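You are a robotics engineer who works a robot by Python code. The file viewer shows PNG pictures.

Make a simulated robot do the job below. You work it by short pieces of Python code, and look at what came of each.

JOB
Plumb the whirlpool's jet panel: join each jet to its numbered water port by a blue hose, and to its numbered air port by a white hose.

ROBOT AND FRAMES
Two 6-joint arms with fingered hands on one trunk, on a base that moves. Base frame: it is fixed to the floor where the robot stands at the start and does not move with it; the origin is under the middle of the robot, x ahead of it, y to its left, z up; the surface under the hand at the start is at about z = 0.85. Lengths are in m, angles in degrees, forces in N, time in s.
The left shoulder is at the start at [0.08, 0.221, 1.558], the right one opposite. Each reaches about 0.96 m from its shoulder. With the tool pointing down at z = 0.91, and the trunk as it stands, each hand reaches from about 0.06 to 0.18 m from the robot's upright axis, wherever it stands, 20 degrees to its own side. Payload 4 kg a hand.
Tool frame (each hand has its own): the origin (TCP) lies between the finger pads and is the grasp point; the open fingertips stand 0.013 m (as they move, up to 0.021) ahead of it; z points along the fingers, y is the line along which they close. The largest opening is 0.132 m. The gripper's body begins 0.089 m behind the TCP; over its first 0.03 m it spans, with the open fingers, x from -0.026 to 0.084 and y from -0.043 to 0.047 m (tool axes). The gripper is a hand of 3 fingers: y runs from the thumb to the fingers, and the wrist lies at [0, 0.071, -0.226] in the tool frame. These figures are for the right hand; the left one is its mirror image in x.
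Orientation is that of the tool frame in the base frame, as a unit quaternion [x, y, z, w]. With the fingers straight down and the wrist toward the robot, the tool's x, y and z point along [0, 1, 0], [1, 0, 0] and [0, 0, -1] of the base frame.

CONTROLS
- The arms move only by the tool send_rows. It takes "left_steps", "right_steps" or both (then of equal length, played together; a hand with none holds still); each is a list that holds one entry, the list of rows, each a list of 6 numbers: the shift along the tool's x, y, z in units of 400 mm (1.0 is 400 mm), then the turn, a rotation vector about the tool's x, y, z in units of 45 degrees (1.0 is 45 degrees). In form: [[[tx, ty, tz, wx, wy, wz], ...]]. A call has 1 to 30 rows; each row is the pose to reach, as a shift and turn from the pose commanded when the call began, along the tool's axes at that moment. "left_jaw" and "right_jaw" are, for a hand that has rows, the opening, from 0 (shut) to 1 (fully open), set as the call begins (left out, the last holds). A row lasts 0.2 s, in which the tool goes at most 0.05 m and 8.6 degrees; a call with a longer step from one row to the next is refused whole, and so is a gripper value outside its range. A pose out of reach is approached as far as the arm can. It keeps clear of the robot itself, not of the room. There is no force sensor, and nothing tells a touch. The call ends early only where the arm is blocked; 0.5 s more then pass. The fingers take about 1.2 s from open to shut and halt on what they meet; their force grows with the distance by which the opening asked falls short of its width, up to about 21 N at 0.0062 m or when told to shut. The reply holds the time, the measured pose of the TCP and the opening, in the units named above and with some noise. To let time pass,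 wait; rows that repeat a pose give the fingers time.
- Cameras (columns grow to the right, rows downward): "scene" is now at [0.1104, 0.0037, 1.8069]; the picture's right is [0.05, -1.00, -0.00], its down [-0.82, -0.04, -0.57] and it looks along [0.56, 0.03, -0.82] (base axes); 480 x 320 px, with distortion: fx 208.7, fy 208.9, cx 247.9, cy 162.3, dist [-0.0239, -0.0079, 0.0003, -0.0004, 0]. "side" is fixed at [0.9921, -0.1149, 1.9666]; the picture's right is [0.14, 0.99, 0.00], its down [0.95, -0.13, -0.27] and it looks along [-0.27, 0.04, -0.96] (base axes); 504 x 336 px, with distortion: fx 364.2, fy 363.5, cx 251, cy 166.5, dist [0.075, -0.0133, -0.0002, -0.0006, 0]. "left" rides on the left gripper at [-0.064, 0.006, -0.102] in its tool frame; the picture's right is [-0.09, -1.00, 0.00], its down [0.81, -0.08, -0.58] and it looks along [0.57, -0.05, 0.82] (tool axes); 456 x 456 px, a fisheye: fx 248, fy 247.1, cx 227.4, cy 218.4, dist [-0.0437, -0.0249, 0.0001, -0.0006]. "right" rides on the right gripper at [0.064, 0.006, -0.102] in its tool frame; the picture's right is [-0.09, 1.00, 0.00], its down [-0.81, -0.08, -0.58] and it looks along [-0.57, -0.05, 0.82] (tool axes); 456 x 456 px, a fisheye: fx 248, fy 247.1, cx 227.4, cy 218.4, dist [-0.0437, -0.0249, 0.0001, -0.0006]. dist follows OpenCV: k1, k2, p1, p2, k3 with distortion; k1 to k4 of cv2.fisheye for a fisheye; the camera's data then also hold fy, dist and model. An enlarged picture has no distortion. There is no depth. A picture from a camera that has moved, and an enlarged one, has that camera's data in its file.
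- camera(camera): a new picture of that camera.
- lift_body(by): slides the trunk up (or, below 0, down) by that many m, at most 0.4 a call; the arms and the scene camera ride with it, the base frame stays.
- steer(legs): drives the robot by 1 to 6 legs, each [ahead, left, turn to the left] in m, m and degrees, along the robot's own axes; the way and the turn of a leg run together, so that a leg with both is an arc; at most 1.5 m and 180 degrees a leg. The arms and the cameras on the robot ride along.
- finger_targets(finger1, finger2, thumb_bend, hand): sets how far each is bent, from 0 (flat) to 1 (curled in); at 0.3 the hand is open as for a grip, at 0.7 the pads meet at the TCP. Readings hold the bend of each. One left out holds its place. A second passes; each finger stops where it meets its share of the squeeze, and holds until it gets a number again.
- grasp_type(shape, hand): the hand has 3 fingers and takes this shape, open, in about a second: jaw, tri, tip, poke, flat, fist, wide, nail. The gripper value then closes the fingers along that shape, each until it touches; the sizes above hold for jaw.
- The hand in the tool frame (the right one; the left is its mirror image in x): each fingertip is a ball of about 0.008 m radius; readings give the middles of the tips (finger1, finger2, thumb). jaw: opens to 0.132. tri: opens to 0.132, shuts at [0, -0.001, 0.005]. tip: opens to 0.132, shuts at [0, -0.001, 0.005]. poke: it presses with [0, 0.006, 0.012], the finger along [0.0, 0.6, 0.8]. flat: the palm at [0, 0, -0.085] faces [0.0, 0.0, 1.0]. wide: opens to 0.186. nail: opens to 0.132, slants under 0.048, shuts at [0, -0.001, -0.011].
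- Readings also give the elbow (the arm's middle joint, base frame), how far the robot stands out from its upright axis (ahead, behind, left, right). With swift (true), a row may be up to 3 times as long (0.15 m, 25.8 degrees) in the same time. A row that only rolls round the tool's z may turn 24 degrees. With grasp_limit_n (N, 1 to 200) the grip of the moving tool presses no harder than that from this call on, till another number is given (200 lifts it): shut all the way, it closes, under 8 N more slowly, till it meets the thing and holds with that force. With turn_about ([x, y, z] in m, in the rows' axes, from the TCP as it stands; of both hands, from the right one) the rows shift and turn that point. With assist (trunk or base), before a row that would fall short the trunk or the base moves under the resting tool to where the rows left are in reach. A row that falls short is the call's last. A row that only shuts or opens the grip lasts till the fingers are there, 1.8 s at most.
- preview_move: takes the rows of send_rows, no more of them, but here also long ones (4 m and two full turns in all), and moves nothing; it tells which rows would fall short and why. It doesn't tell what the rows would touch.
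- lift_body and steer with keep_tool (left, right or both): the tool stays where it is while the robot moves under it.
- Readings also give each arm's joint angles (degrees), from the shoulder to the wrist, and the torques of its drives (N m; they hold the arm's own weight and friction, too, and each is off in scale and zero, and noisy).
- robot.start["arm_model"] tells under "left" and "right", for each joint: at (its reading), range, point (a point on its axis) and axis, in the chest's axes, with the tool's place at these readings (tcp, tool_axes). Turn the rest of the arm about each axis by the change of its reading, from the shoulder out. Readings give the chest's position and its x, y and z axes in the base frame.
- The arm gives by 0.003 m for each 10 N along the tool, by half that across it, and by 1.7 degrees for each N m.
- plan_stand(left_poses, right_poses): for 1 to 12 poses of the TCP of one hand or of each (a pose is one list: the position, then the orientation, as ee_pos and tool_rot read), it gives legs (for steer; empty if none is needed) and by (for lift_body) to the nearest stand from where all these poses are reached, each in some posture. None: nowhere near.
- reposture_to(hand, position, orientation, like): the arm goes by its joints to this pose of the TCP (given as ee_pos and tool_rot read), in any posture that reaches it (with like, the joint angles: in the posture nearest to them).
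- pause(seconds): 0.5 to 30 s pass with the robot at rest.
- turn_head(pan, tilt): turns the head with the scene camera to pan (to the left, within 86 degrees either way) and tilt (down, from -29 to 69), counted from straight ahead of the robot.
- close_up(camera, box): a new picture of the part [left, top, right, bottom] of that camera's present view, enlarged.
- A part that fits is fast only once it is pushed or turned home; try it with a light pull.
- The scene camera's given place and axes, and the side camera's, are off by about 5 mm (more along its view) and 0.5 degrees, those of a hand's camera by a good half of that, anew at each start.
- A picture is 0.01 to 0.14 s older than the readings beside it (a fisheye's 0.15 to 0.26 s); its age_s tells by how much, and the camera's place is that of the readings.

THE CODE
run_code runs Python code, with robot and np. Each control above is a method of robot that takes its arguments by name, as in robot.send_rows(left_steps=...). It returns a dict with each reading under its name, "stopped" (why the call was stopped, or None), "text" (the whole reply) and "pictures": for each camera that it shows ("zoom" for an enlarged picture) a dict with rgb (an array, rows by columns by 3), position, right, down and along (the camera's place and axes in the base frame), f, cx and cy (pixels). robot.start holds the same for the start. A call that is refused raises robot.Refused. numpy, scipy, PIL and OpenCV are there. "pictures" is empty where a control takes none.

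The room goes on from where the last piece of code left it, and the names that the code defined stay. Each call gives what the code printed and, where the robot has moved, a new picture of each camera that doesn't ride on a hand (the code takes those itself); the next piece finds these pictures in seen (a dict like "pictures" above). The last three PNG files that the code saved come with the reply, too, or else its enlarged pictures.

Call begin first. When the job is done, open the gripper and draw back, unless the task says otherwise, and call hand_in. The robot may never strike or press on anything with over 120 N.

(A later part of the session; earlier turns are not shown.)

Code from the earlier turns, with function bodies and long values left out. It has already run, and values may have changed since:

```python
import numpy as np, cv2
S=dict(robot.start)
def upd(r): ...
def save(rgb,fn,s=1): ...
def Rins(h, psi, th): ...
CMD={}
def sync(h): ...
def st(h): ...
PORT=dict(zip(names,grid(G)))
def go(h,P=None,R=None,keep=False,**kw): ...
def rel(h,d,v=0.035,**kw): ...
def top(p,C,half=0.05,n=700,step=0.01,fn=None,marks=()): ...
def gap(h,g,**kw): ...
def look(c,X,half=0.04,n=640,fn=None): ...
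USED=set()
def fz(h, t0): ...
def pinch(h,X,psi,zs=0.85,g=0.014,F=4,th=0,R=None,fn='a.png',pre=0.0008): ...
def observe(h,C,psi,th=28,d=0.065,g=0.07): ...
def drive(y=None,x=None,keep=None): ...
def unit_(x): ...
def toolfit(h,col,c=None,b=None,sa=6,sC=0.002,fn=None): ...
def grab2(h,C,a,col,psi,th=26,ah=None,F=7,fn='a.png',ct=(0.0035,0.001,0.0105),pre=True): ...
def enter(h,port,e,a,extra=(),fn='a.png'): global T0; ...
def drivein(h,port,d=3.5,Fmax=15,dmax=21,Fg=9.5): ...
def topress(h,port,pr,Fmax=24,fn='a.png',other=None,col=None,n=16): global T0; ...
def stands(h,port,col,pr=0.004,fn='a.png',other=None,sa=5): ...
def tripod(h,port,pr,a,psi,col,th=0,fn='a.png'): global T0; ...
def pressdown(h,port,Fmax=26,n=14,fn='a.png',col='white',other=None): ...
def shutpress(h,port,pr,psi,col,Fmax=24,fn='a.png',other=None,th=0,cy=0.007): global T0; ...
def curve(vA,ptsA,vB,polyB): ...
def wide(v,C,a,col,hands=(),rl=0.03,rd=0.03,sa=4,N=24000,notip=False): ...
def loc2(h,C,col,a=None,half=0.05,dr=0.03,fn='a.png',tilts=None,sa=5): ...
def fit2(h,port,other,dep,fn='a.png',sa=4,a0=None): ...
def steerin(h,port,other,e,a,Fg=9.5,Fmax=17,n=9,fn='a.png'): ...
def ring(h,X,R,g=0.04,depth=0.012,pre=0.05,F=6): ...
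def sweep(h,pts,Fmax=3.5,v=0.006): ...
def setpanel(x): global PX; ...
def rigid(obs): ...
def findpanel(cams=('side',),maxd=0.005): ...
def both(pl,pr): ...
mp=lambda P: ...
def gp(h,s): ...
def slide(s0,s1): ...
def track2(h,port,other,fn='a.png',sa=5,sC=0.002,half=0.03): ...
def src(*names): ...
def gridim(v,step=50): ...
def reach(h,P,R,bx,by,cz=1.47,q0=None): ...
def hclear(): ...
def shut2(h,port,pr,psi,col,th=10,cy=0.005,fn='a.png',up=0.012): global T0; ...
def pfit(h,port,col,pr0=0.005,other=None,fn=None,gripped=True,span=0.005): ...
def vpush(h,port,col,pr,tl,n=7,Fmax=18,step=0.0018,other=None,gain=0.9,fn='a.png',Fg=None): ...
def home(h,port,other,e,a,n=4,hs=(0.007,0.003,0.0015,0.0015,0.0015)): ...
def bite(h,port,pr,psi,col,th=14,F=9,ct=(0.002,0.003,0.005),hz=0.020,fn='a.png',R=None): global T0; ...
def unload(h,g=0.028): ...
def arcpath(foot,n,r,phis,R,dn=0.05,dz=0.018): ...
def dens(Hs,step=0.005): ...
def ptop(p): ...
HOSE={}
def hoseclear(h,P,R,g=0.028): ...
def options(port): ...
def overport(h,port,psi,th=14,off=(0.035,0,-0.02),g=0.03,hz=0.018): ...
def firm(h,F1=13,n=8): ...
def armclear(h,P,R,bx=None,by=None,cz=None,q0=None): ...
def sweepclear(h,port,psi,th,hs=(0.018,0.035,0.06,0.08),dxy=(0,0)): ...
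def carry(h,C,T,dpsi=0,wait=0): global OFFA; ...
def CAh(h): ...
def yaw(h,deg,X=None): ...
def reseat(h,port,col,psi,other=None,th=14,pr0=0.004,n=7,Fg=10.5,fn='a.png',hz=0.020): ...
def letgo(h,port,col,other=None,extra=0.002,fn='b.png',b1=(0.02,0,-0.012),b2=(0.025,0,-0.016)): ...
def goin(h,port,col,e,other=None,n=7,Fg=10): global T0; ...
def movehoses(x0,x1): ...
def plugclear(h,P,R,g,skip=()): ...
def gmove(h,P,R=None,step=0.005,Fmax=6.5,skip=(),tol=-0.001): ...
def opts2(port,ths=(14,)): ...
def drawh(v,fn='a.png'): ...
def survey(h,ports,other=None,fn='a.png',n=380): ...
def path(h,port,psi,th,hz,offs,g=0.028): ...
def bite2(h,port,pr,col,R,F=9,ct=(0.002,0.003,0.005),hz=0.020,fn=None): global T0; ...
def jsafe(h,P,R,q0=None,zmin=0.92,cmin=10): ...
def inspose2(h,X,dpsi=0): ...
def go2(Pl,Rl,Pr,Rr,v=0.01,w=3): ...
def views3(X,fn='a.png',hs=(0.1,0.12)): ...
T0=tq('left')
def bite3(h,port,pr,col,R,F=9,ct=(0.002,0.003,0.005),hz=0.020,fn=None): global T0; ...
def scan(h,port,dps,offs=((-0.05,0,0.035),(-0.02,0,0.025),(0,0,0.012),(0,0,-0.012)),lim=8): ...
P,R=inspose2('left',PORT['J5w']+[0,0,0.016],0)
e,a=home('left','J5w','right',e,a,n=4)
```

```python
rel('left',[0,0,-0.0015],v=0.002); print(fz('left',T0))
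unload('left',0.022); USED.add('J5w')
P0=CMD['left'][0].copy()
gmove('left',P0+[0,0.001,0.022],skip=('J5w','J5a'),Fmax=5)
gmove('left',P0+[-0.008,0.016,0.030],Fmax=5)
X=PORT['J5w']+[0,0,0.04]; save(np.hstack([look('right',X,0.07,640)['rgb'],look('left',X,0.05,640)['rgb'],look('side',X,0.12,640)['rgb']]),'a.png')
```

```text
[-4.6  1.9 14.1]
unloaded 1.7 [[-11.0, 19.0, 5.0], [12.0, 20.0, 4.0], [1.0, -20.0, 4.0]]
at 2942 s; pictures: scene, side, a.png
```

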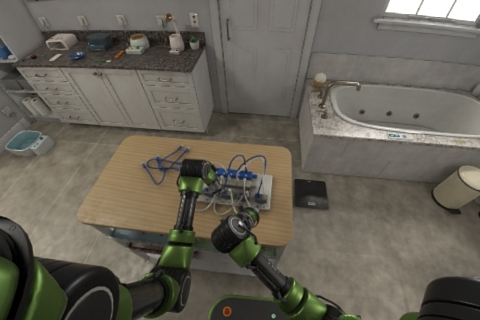

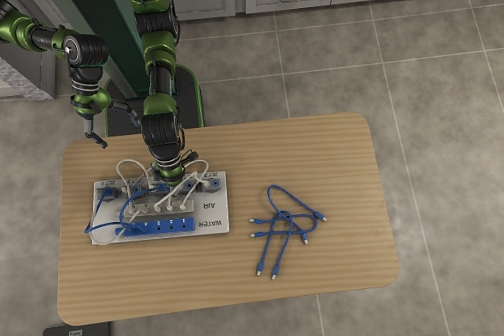

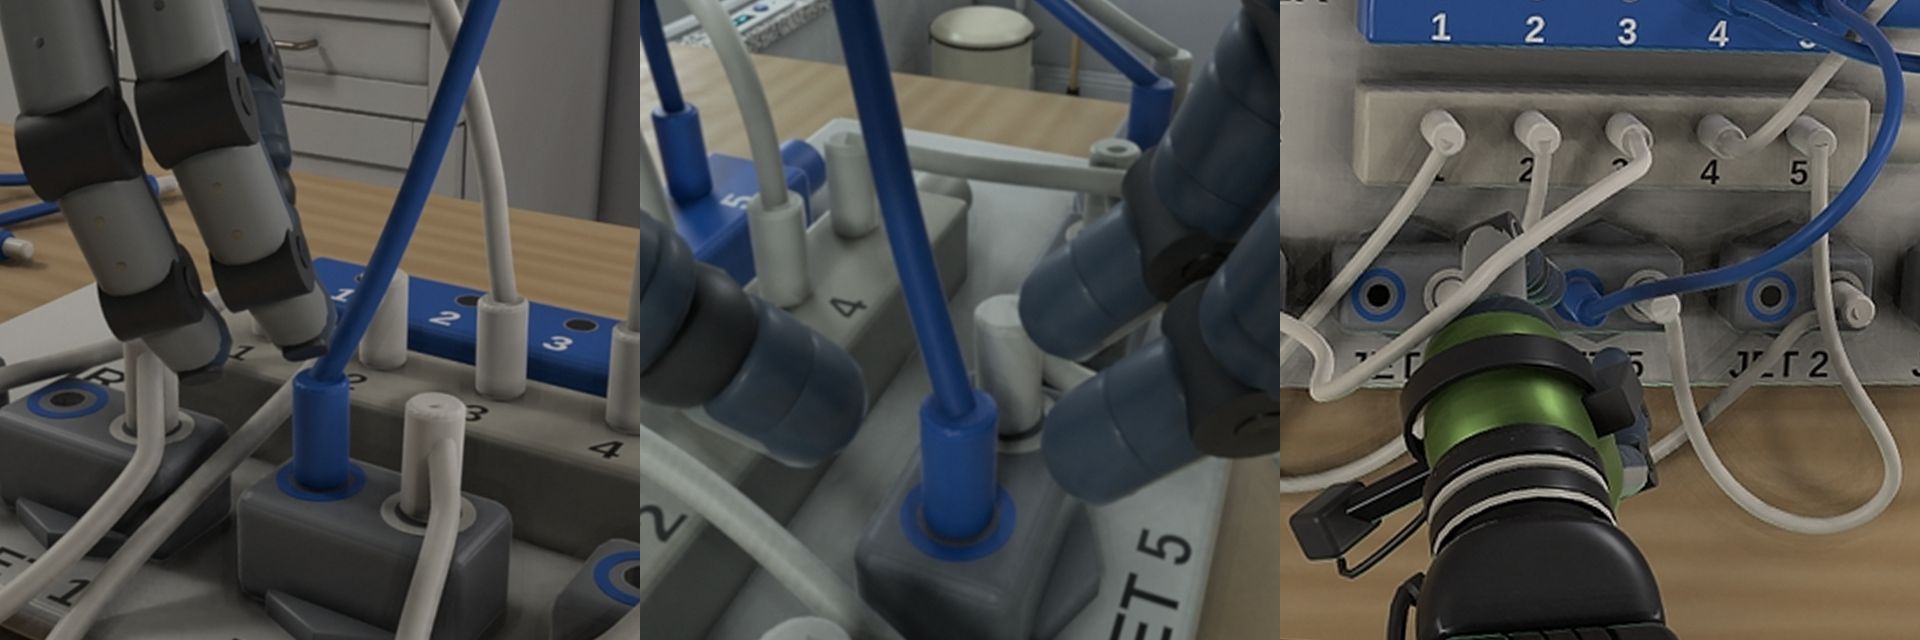

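```python
pr,tl,sc,im,_,_=pfit('left','J5w','blue',0.002,'right',gripped=False); print('J5w %.1f'%(pr*1000),tl.round(1),round(sc))
gmove('left',CMD['left'][0]+[-0.05,0.0,0.012],step=0.008,Fmax=5); gmove('left',CMD['left'][0]+[-0.05,0.02,0.04],step=0.02)
go('left',[0.60,-0.22,1.08],Rins('left',130,20),v=0.04)
survey('right',['J5w','J5a','J2a','A4','A5','A3','W4','W5'],fn='b.png')
X=np.array([0.79,-0.42,0.98]); V1=look('side',X,0.13,660); V2=look('right',X,0.13,660); V3=look('scene',X,0.13,660); save(np.hstack([gridim(V1),gridim(V2),gridim(V3)]),'a.png')
```

```text
J5w 0.4 [-0.1  0.4] 27
J5w proud 0.4 [-1.7 -1.3] 15
J5a proud 0.5 [ 0.7 -2.1] 17
J2a proud 0.5 [-2.2 -0.2] 9
A4 proud -0.2 [0.4 0.9] 18
A5 proud -0.1 [-0.3  0.5] 15
A3 proud -0.2 [-0.4  1.4] 18
W4 proud 0.3 [ 0.2 -2.7] 15
W5 proud -1.1 [-0.8  2. ] 12
at 2951 s; pictures: scene, side, b.png, a.png
```

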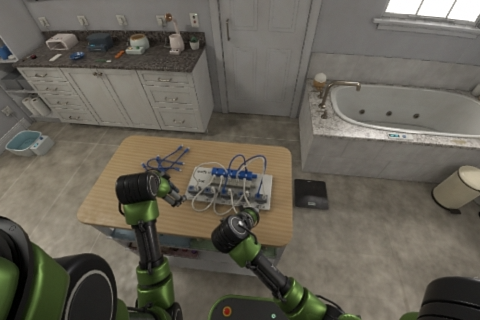

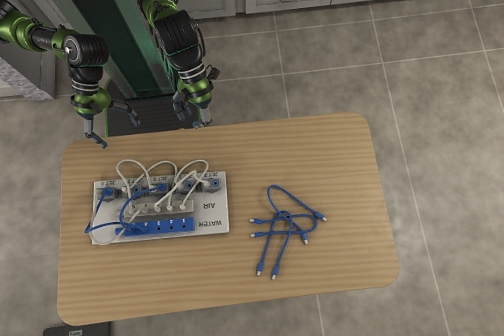

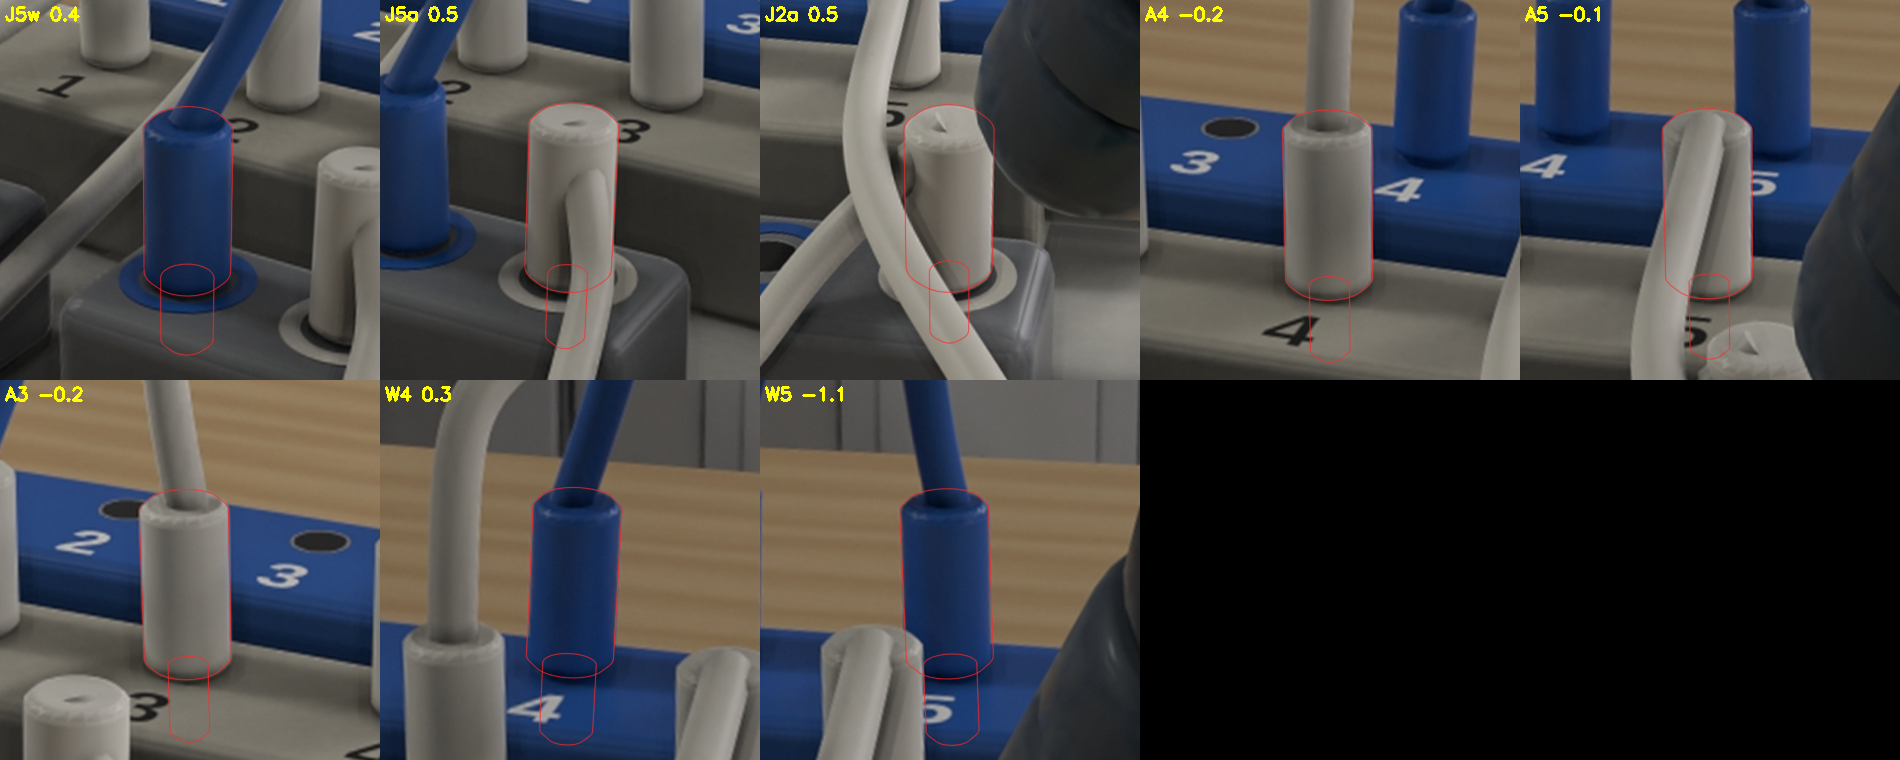

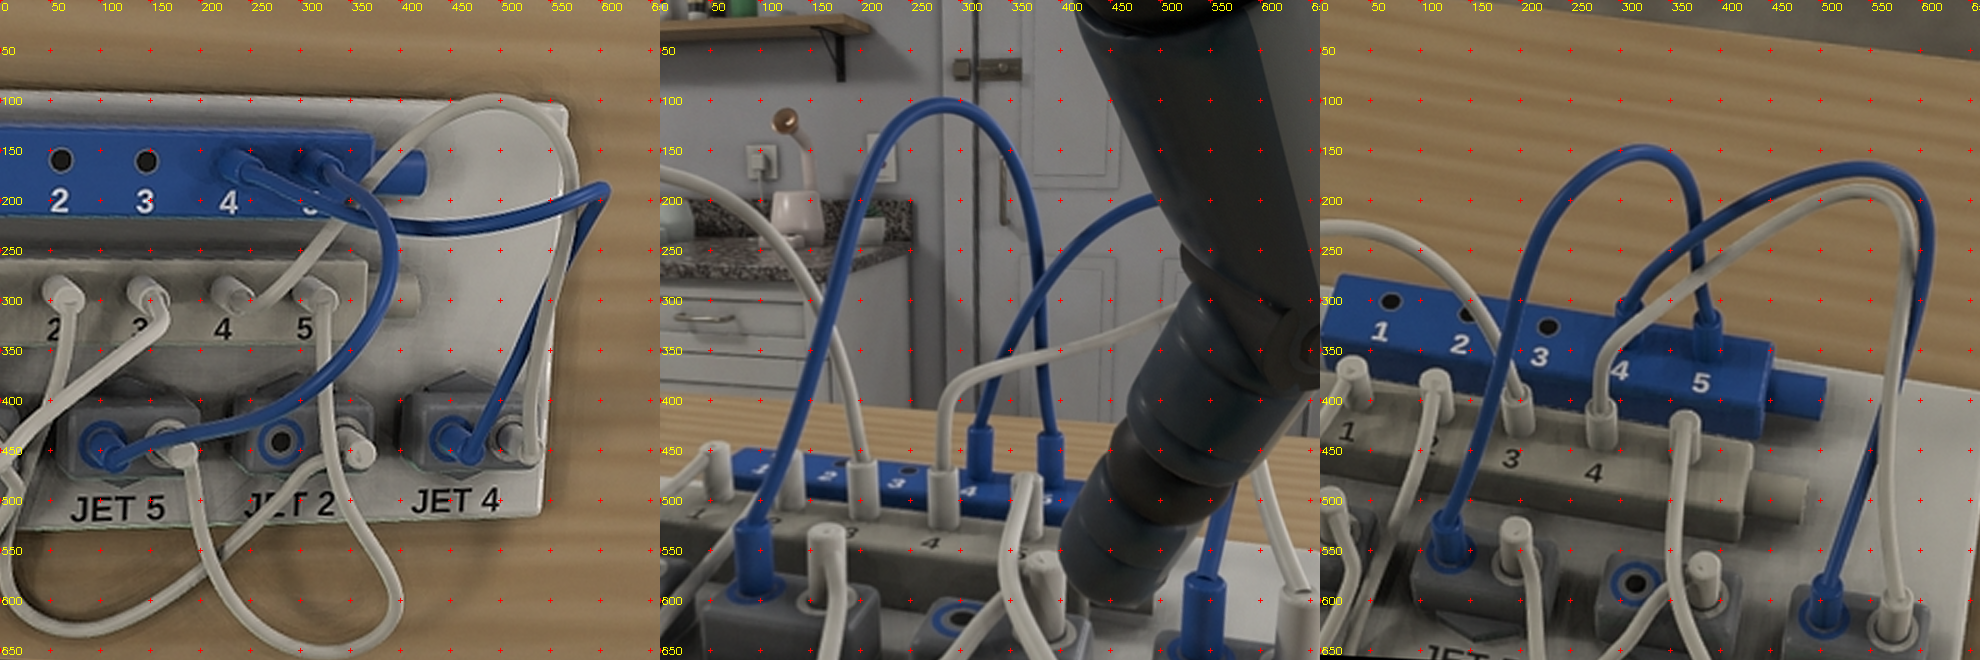

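```python
Hb=curve(V2,[(122,460),(150,370),(175,280),(200,190),(235,125),(285,103)],V1,[(115,460),(150,443),(200,432),(260,417),(310,390),(355,345),(383,295),(392,250)])
Hb2=curve(V2,[(335,130),(365,190),(380,270),(386,370)],V1,[(355,345),(383,295),(392,250),(380,215),(355,190),(328,168)])
HOSE['B5']=dens([ptop('J5w')]+list(Hb)+list(Hb2)+[ptop('W5')]); print(len(HOSE['B5'])*0.005)
for p in ('W2','J2w','W1','J1w','W3','J3w'): opts2(p)
z=look('side',[0.88,0.0,0.853],0.17,1000); top(z,[0.88,0.0,0.853],0.16,1000,step=0.02,fn='a.png')
```

```text
(122, 460) [ 0.7386 -0.3546  0.9401] 0.1
(150, 370) [ 0.749  -0.3621  0.9711] 0.1
(175, 280) [ 0.7592 -0.3688  1.0027] 0.3
(200, 190) [ 0.7697 -0.3759  1.0346] 0.2
(235, 125) [ 0.7828 -0.3854  1.0581] 0.1
(285, 103) [ 0.7997 -0.4005  1.0669] 0.2
cum [0.    0.034 0.067 0.102 0.13  0.155]
(335, 130) [ 0.8175 -0.4166  1.0572] 0.1
(365, 190) [ 0.8347 -0.4265  1.0325] 0.0
(380, 270) [ 0.8398 -0.4327  0.9972] 0.0
(386, 370) [ 0.8441 -0.4356  0.9501] 0.0
cum [0.    0.032 0.068 0.115]
0.35000000000000003
W2 right 14 0:21 20:20 40:13 60:10 80:3L2 100:3W3 120:-12W3 140:1W3 160:-7W3 180:-11W3 200:-7B5 220:0B5 240:0W3 260:-8B5 280:-4W3 300:-3W3 320:8 340:15
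W2 left 14 0:16 20:16 40:13 60:6plug 80:5plug 100:-2W3 120:0W3 140:-4W3 160:-12W3 180:-8W3 200:-10B5 220:1W3 240:4W3 260:-10B5 280:-11W3 300:-3W3 320:14 340:16
J2w right 14 0:-6L5 20:-10plug 40:-11L5 60:-10B5 80:-7L5 100:-6L5 120:1L5 140:-1B5 160:-9plug 180:-11plug 200:-3plug 220:-6L5 240:-9L5 260:-4L5 280:2L5 300:-3L5 320:-9plug 340:-12plug
J2w left 14 0:-13plug 20:-7B5 40:-7B5 60:-10L5 80:-4L5 100:2B5 120:-4plug 140:-10plug 160:-8plug 180:-6plug 200:-14plug 220:-6L5 240:-8L5 260:-11L5 280:-6L5 300:5L5 320:-1B5 340:-7B5
W1 right 14 0:29 20:33 40:24 60:13 80:3L1 100:3plug 120:10 140:9 160:8 180:-2W3 200:-11W3 220:-7W3 240:1plug 260:3plug 280:4plug 300:8 320:13 340:19
W1 left 14 0:28 20:21 40:14 60:6plug 80:5plug 100:1plug 120:3plug 140:9 160:10 180:-5W3 200:-9W3 220:-4W3 240:8 260:2L1 280:5plug 300:10 320:14 340:28
J1w right 14 0:-29W3 20:-23W3 40:-21W3 60:-30W3 80:-29W3 100:-27W3 120:-26W3 140:-24W3 160:-13W3 180:-12W3 200:-10W3 220:2W3 240:3W3 260:-9W3 280:-20W3 300:-28W3 320:-28W3 340:-28W3
J1w left 14 0:-29W3 20:-25W3 40:-21W3 60:-26W3 80:-29W3 100:-27W3 120:-26W3 140:-29W3 160:-17W3 180:-11W3 200:-14plug 220:-6plug 240:2plug 260:-4W3 280:-14W3 300:-24W3 320:-28W3 340:-28W3
W3 right 14 0:-8B4 20:-7B4 40:-3plug 60:4plug 80:-11W3 100:-6W3 120:-3W4 140:-14W4 160:-13W4 180:-13B4 200:-12B5 220:-18B5 240:-21B5 260:-17B5 280:-10B5 300:-8W4 320:-8W4 340:-11plug
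W3 left 14 0:-9B4 20:-2plug 40:8 60:-2W3 80:-10W3 100:-11W3 120:-5W4 140:-15W3 160:-12B5 180:-19B5 200:-21B5 220:-18B5 240:-15B5 260:-15B4 280:-10B5 300:-13W4 320:-13W4 340:-13B4
J3w right 14 0:-11W3 20:-10plug 40:-9plug 60:-2plug 80:6plug 100:14 120:9 140:1plug 160:-9plug 180:-11plug 200:-14W3 220:-19W3 240:-14W3 260:-12W3 280:-15W3 300:-14W3 320:-9plug 340:-12plug
J3w left 14 0:-13plug 20:-6plug 40:3plug 60:12 80:12 100:4plug 120:-4plug 140:-10plug 160:-12W3 180:-10W3 200:-14plug 220:-15W3 240:-14W3 260:-12W3 280:-15W3 300:-19W3 320:-14W3 340:-7W3
at 2951 s; pictures: a.png
```

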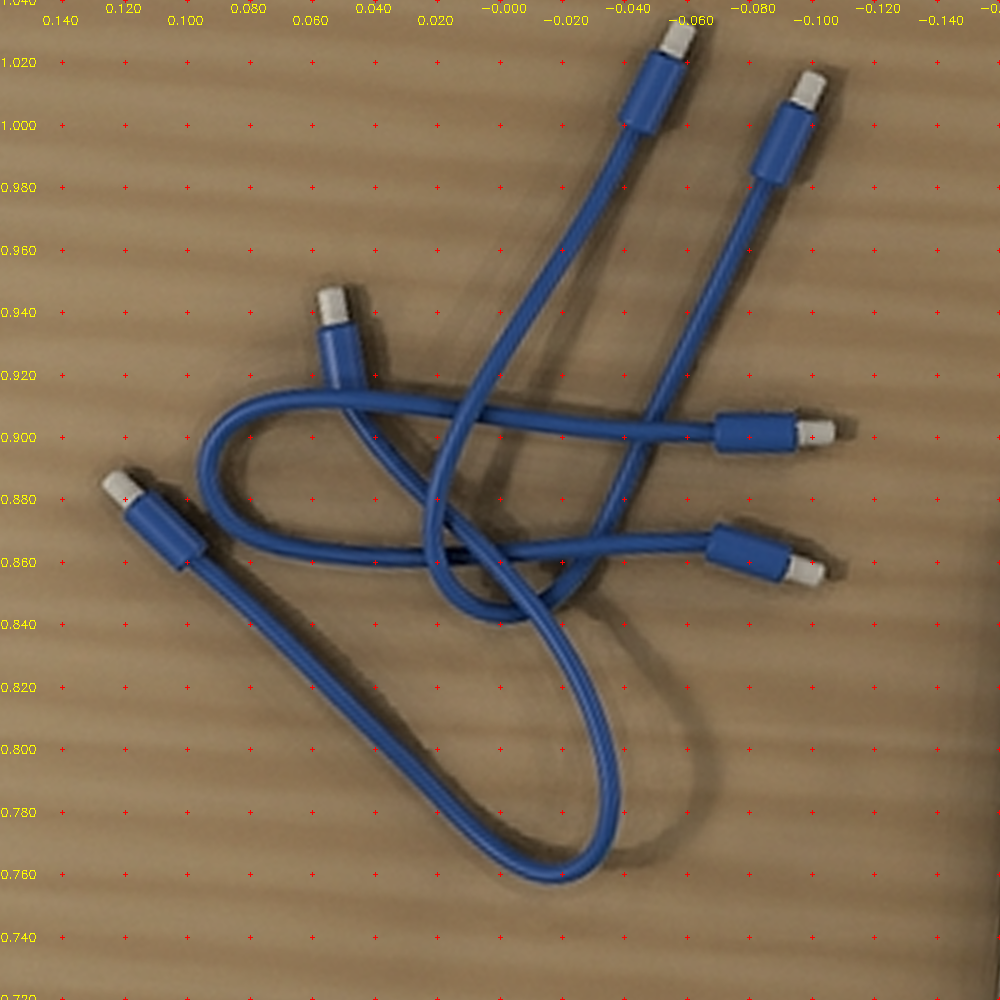

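```python
gap('right',0.03,grasp_limit_n=10); gap('left',0.03,grasp_limit_n=10)
go('right',[0.57,-0.55,1.05],Rins('right',235,20),v=0.04)
drive(-0.02,0.18); st('left'); st('right')
for cz in (1.47,1.42):
    print(cz,reach('left',[0.912,0.07,0.868],Rins('left',105,0),0.18,-0.02,cz,q0=[-10,30,0,60,0,-60,-150]),reach('right',[0.758,-0.018,0.868],Rins('right',265,0),0.18,-0.02,cz,q0=[-10,30,0,60,0,-60,-150]),reach('right',[0.94,-0.01,0.875],Rins('right',330,0),0.18,-0.02,cz,q0=[-10,30,0,60,0,-60,120]))
go('left',[0.80,0.13,1.0],Rins('left',112,5),v=0.05); go('left',[0.905,0.075,0.935],Rins('left',105,0),v=0.04); st('left')
upd(robot.pause(seconds=0.5))
VL=look('left',[0.895,0.05,0.86],0.07,800); VS_=look('side',[0.86,0.02,0.86],0.12,800); VC=look('scene',[0.86,0.0,0.86],0.13,800)
save(np.hstack([gridim(VL),gridim(VS_)]),'a.png'); save(gridim(VC),'b.png')
```

```text
drive None [0.1786, -0.0082, -0.1]
left P [0.6277 0.2755 1.077 ] err [0. 0. 0.] rot [0. 0. 0.] q [15.9, -7.0, 0.0, 138.9, -1.2, -88.2, -149.1] gap 0.0295
right P [ 0.5957 -0.0548  1.0517] err [0. 0. 0.] rot [0. 0. 0.] q [-33.0, -9.4, 0.0, 135.7, -30.0, -91.7, -115.2] gap 0.0291
1.47 (array([ -15.,   43.,    0.,   30.,  -29.,  -42., -134.]), np.float64(0.0001), 28) (array([ -28.,   16.,    0.,   76.,  -24.,  -59., -141.]), np.float64(0.0), 31) (array([-15.,  60.,   0.,   2.,  41., -38., 109.]), np.float64(0.0444), 0)
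1.42 (array([ -15.,   39.,    0.,   48.,  -24.,  -53., -142.]), np.float64(0.0001), 30) (array([ -28.,   16.,    0.,   84.,  -22.,  -67., -144.]), np.float64(0.0), 28) (array([-14.,  62.,   0.,   5.,  40., -43., 111.]), np.float64(0.0205), 3)
left P [0.9098 0.0747 0.9392] err [ 4.8 -0.3  4.2] rot [ 0.2  0.3 -0.2] q [-15.3, 37.0, 0.0, 55.3, -22.2, -58.6, -144.0] gap 0.0298
at 2963 s; pictures: scene, side, a.png, b.png
```

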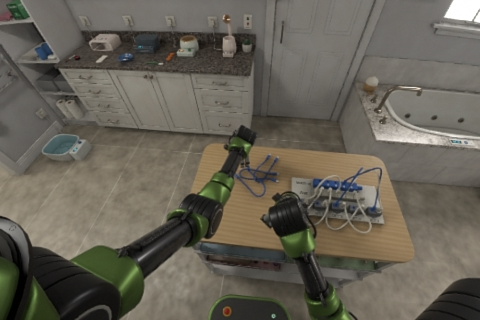

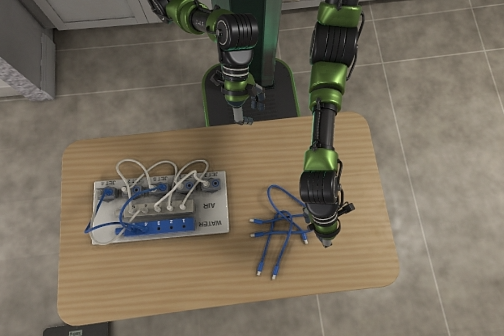

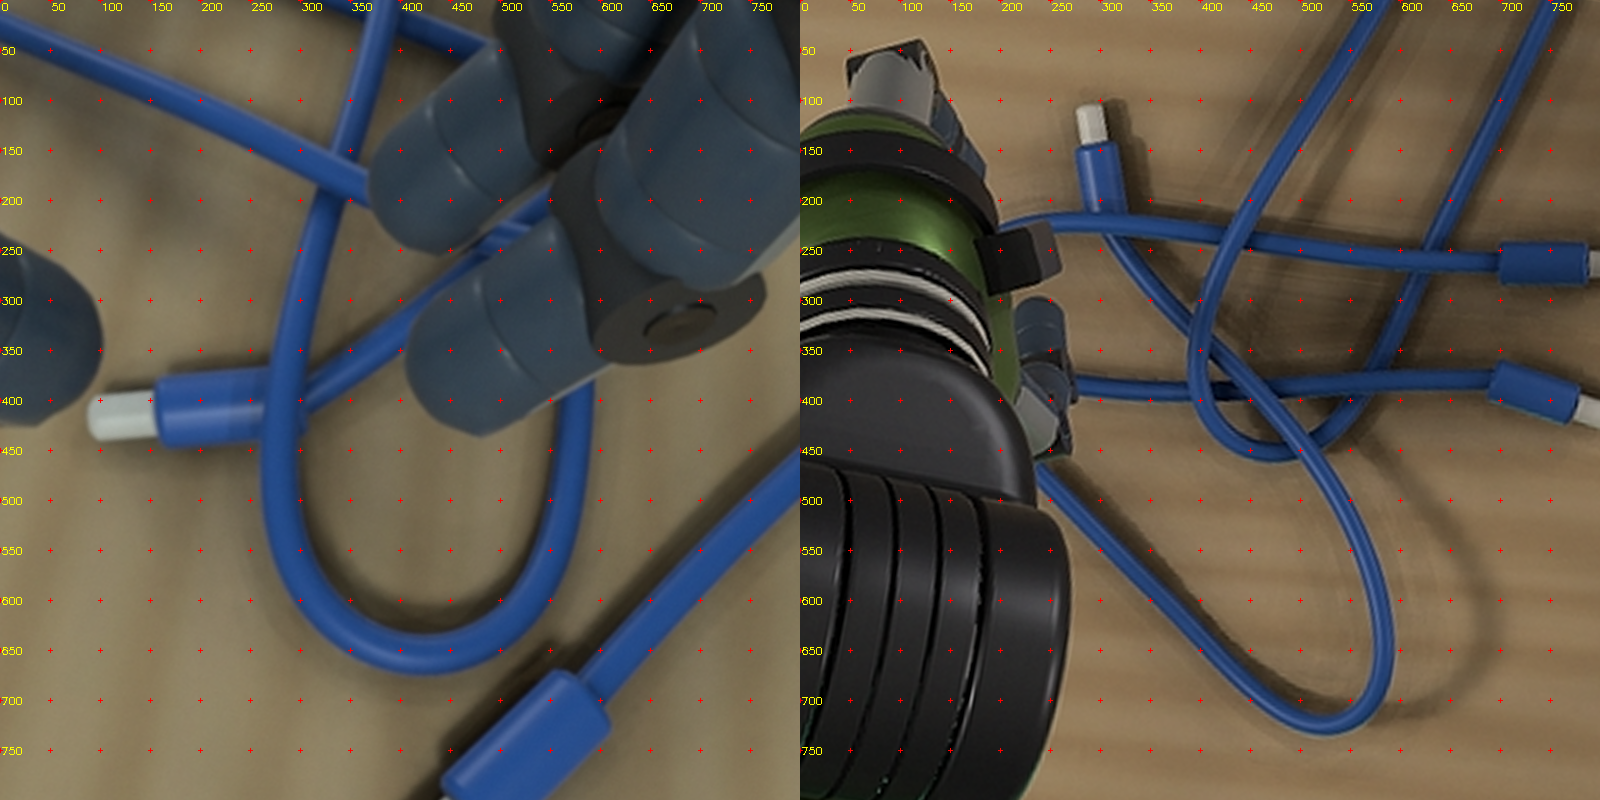

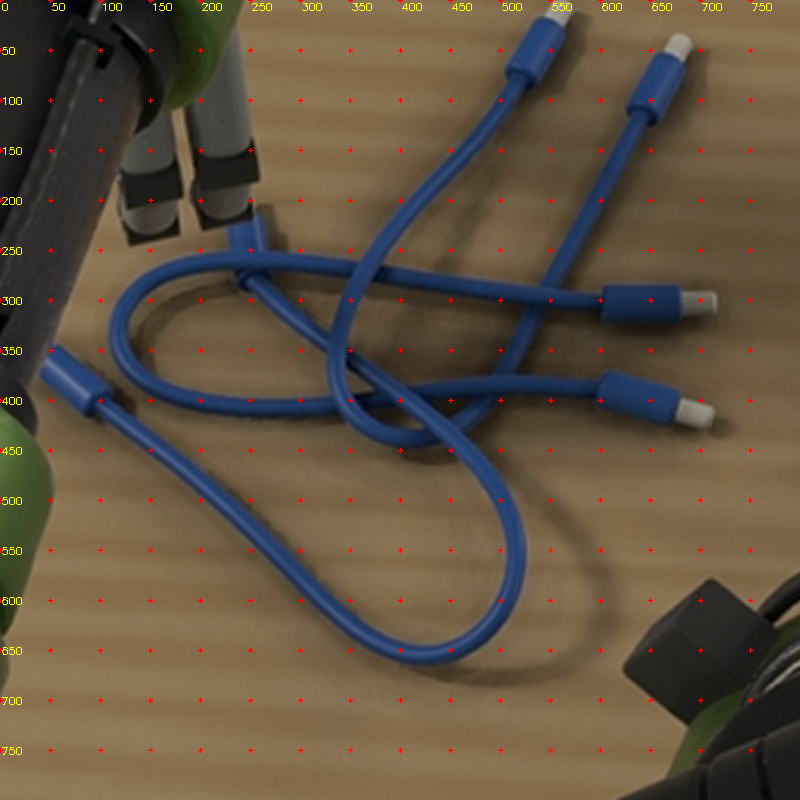

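```python
P3f=curve(VL,[(300,290),(283,400),(280,480),(295,570),(340,635),(420,655)],VC,[(400,275),(300,263),(240,260),(180,268),(140,290),(120,330),(135,375),(190,400)])
P1b=curve(VC,[(320,600),(370,642),(420,657),(475,642),(510,595),(517,540),(495,480),(440,428)],VS_,[(400,635),(450,688),(490,715),(525,725),(560,710),(582,660),(580,600),(555,530),(510,455),(460,395)])
```

```text
(300, 290) [0.9148 0.0278 0.8585] 0.1
(283, 400) [0.9152 0.0518 0.8608] 0.1
(280, 480) [0.9145 0.0659 0.859 ] 0.2
(295, 570) [0.9106 0.0807 0.856 ] 0.1
(340, 635) [0.9067 0.0745 0.7893] 0.0
(420, 655) [0.889  0.091  0.8449] 0.0
cum [0.    0.024 0.038 0.054 0.121 0.182]
(320, 600) [0.7876 0.0227 0.8549] 4.4
(370, 642) [0.7746 0.0092 0.852 ] 0.0
(420, 657) [ 0.765  -0.0064  0.8597] 0.1
(475, 642) [ 0.8036 -0.025   0.7996] 0.1
(510, 595) [ 0.7792 -0.034   0.8735] 0.0
(517, 540) [ 0.7955 -0.0363  0.879 ] 0.0
(495, 480) [ 0.8191 -0.03    0.8763] 0.0
(440, 428) [ 0.7877 -0.0117  0.955 ] 0.1
cum [0.    0.019 0.039 0.113 0.191 0.208 0.233 0.32 ]
at 2963 s; pictures: none, as the robot has not moved
```

```python
r=upd(robot.lift_body(by=-0.04,keep_tool='both')); sync('left'); sync('right')
pinch('left',(0.9122,0.076),106,g=0.014,pre=0.001,fn='b.png')
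gap('right',0.03,grasp_limit_n=10); go('right',[0.70,-0.04,0.98],Rins('right',245,5),v=0.04); go('right',[0.758,-0.012,0.925],Rins('right',247,0),v=0.03); print(hclear()); upd(robot.pause(seconds=0.5))
z=look('right',[0.77,-0.005,0.858],0.05,800); im=top(z,[0.77,-0.005,0.858],0.04,800)
save(np.hstack([im[:800,:800],look('right',[0.88,0.02,0.87],0.06,800)['rgb']]),'a.png')
```

```text
[0.9134 0.0758 0.8659] [[-0.0119, 0.011, 0.0061], [0.0114, 0.0066, 0.0068], [0.0008, -0.0134, 0.0055]]
[0.9118 0.0765 0.8654] [[-0.0119, 0.011, 0.0061], [0.0114, 0.0066, 0.0068], [0.0008, -0.0134, 0.0055]]
0.0001 [[-0.0119, 0.011, 0.0061], [0.0119, 0.0082, 0.0057], [-0.0003, -0.0125, 0.0056]]
0.0247
at 2982 s; pictures: scene, side, b.png, a.png
```

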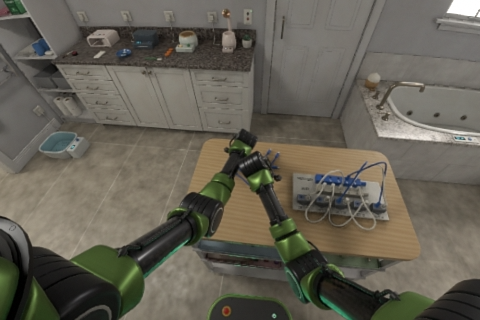

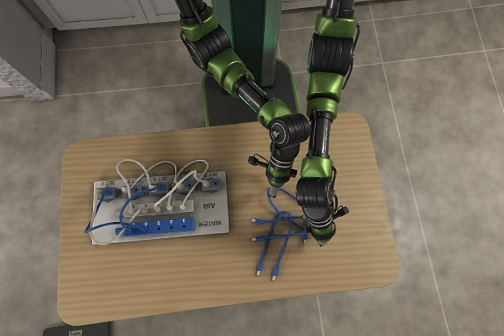

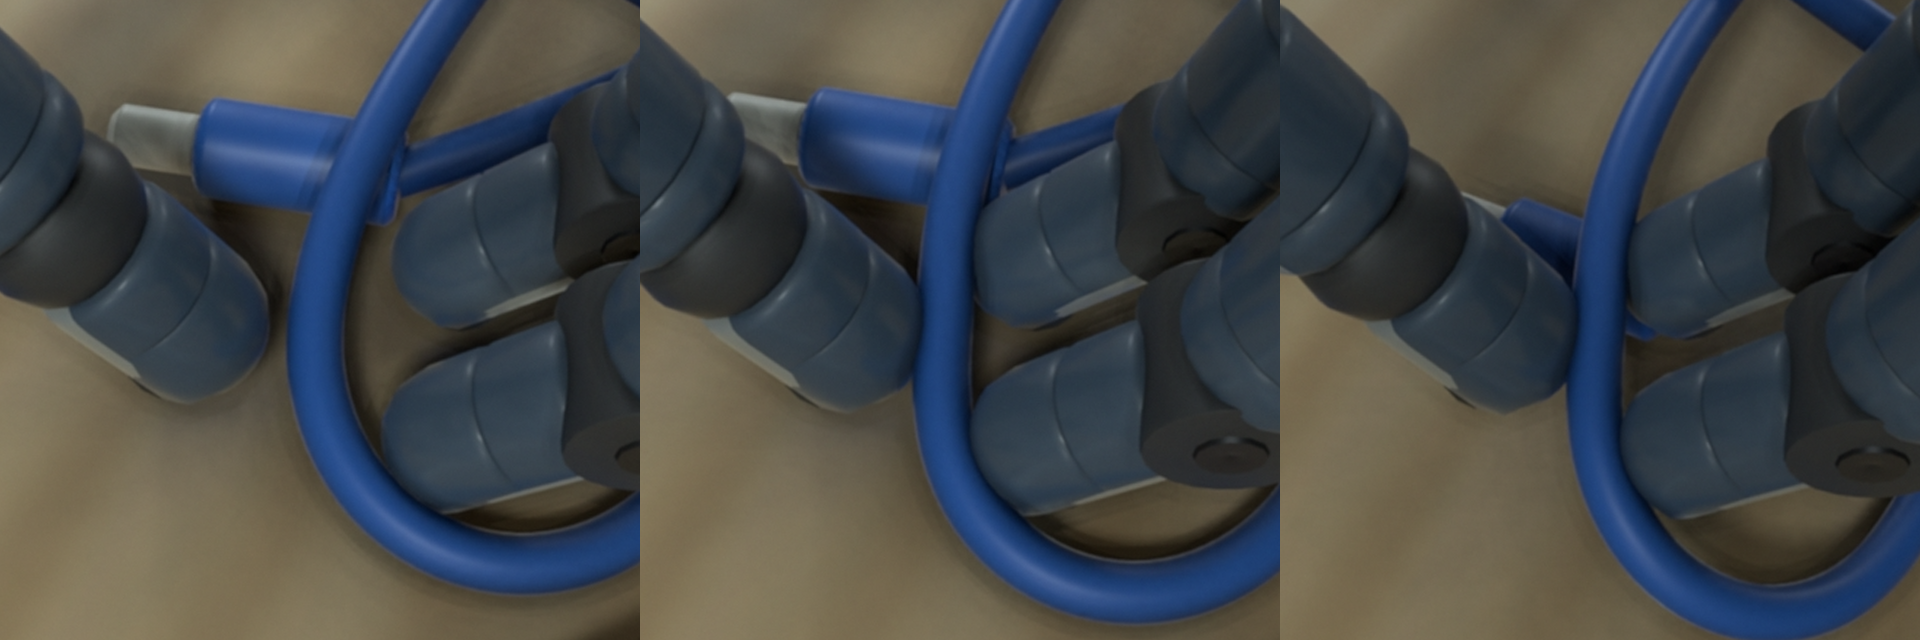

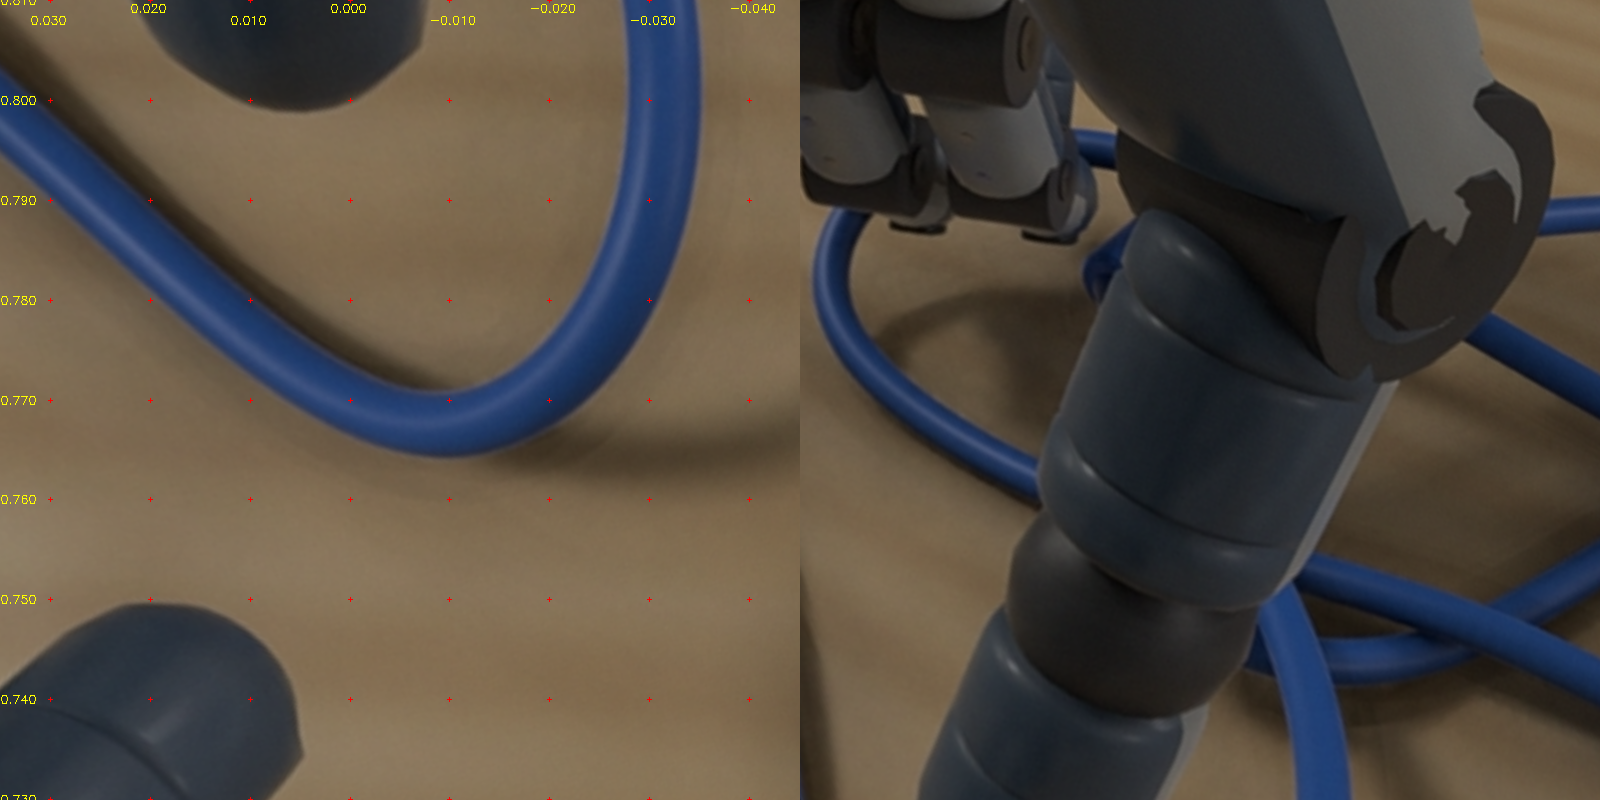

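```python
rel('left',[0,0.003,0.012],v=0.005)
pinch('right',(0.7695,-0.002),246,g=0.015,pre=0.001,fn='b.png'); print(hclear())
look('scene',[0.85,0.02,0.86],0.14,800,'a.png')
```

```text
!! short right 0.0465 0.9 ['time: 2985.6', 'right hand out of reach, approached as far as the arm can: row 1 (row 1: the arm would meet the other arm; short by 0.022 m and 0.0 degrees)', "right joints allow a turn about the tool's z of: [0.0, -40.0]"]
Traceback (most recent call last):
  File "code74", line 3, in pinch
    settle(h,P+[0,0,0.012],R); go(h,P+[0,0,0.003],R,v=0.005)
    ~~~~~~^^^^^^^^^^^^^^^^^^^
  File "code20", line 6, in settle
    go(h,P,R,**kw)
    ~~^^^^^^^^^^^^
  File "code17", line 5, in go
    return _go(h,P,R,**kw)
  File "code10", line 8, in go
    if not play(h,ps,jaw,**kw): raise Short('short')
                                ^^^^^^^^^^^^^^^^^^^^
Short: short
at 2986 s; pictures: scene, side
```

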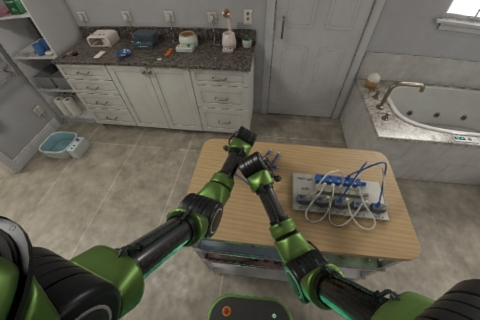

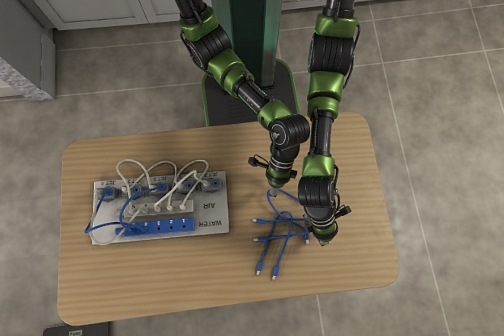

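```python
go('left',CMD['left'][0],Rins('left',108,18),v=0.005,w=2.5); st('left'); print(S['left_fingertips'])
pinch('right',(0.7692,-0.003),250,g=0.015,pre=0.001,fn='b.png'); print(hclear())
look('scene',[0.85,0.02,0.86],0.14,800,'a.png')
```

```text
left P [0.9127 0.081  0.8955] err [-0.76  1.3   0.5 ] rot [-0.1  0.1 -0.1] q [-9.0, 30.3, 0.0, 63.8, -5.9, -51.1, -144.5] gap 0.0005
[[-0.0121, 0.0098, 0.0063], [0.0119, 0.0082, 0.0057], [-0.0007, -0.0122, 0.0034]]
[ 0.7689 -0.0025  0.8663] [[0.0117, 0.0085, 0.007], [-0.0123, 0.0078, 0.0063], [-0.0005, -0.0094, 0.0044]]
[ 0.769  -0.0024  0.8664] [[0.0117, 0.0085, 0.007], [-0.0123, 0.0078, 0.0063], [-0.0005, -0.0094, 0.0044]]
0.0002 [[0.0117, 0.0085, 0.007], [-0.0123, 0.0078, 0.0063], [-0.0005, -0.0094, 0.0044]]
0.053
at 2999 s; pictures: scene, side, b.png, a.png
```

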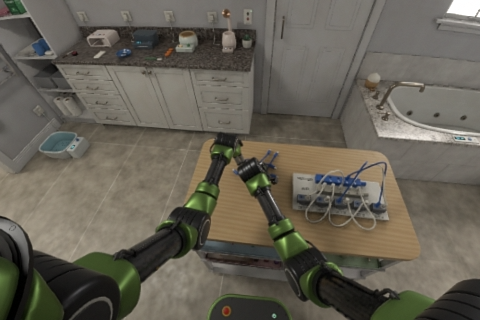

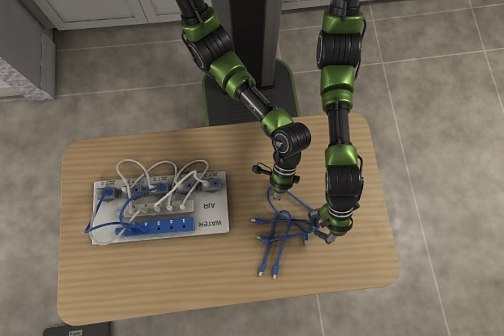

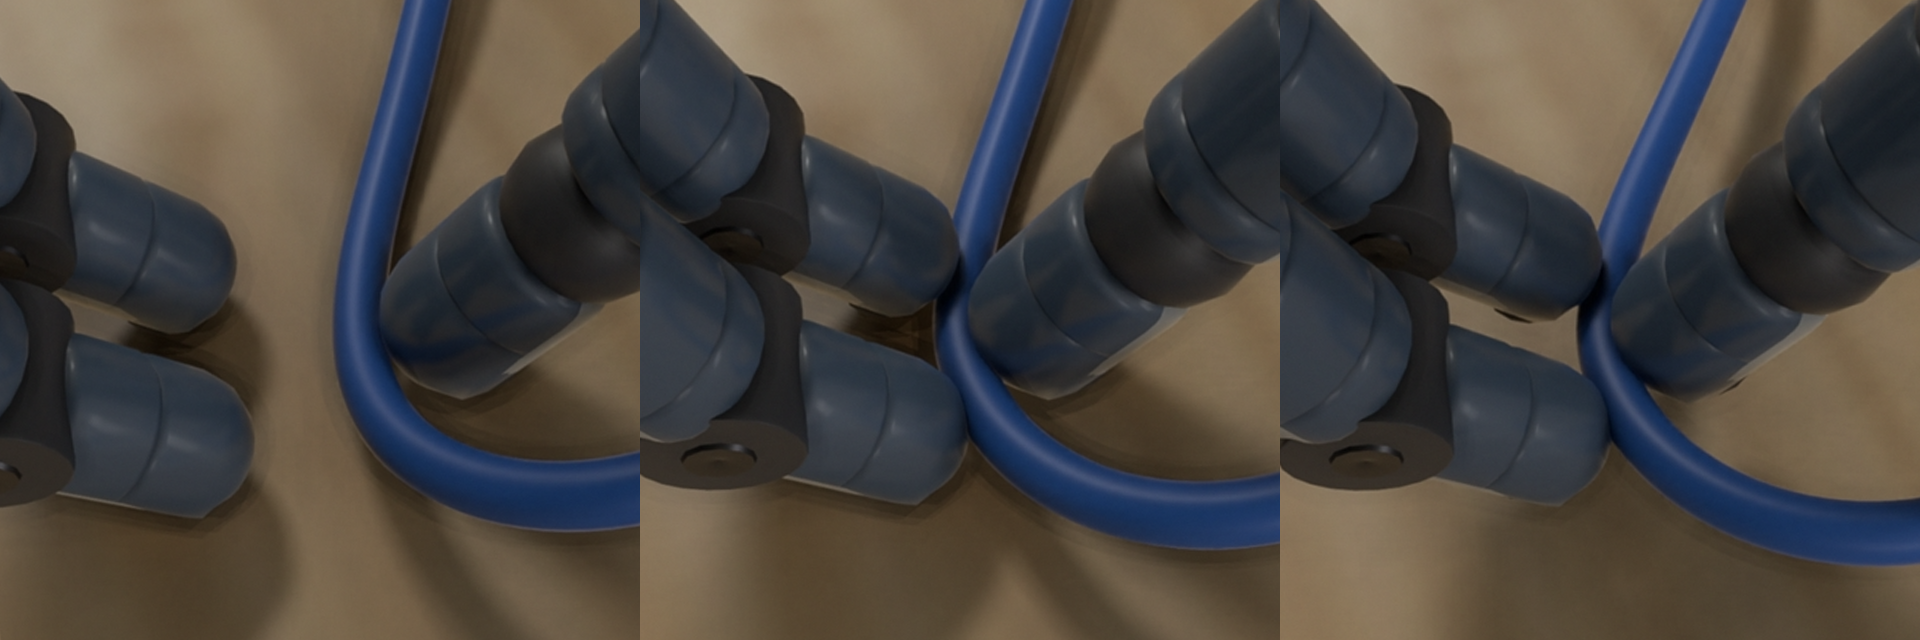

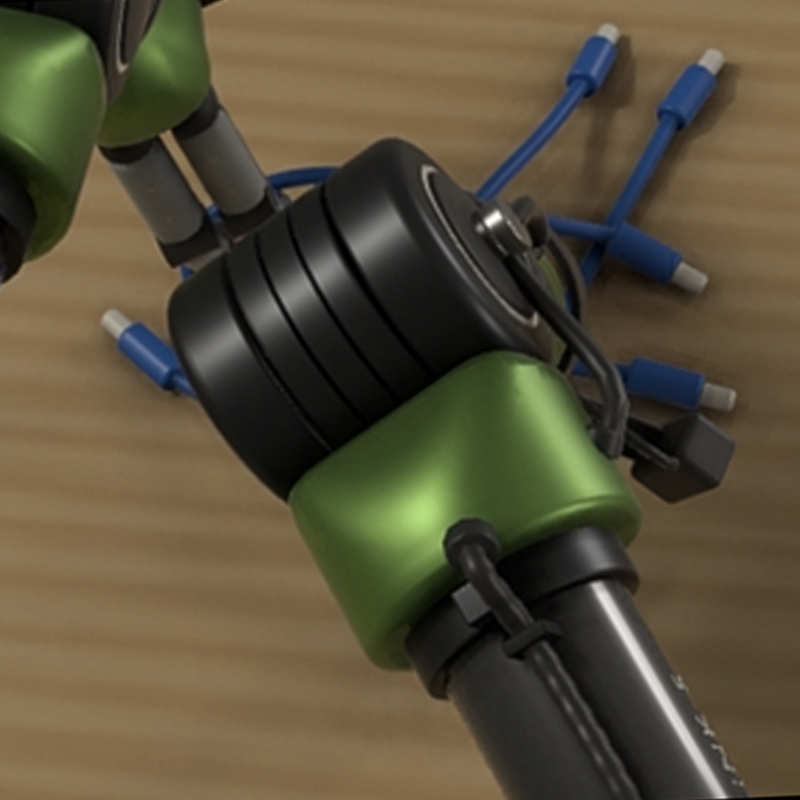

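```python
X=np.array([0.85,0.0,0.865]); a=look('side',X,0.15,660)['rgb']
go('right',[0.74,-0.018,0.872],v=0.005); b=look('side',X,0.15,660)['rgb']
go('right',[0.712,-0.032,0.872],v=0.005); c=look('side',X,0.15,660)['rgb']; save(np.hstack([a,b,c]),'a.png'); print(S['right_fingertips'],S['left_fingertips'])
```

```text
[[0.0117, 0.0085, 0.007], [-0.0123, 0.0078, 0.0063], [-0.0005, -0.0094, 0.0044]] [[-0.0121, 0.0098, 0.0063], [0.0119, 0.0082, 0.0057], [-0.0007, -0.0122, 0.0034]]
at 3004 s; pictures: scene, side, a.png
```

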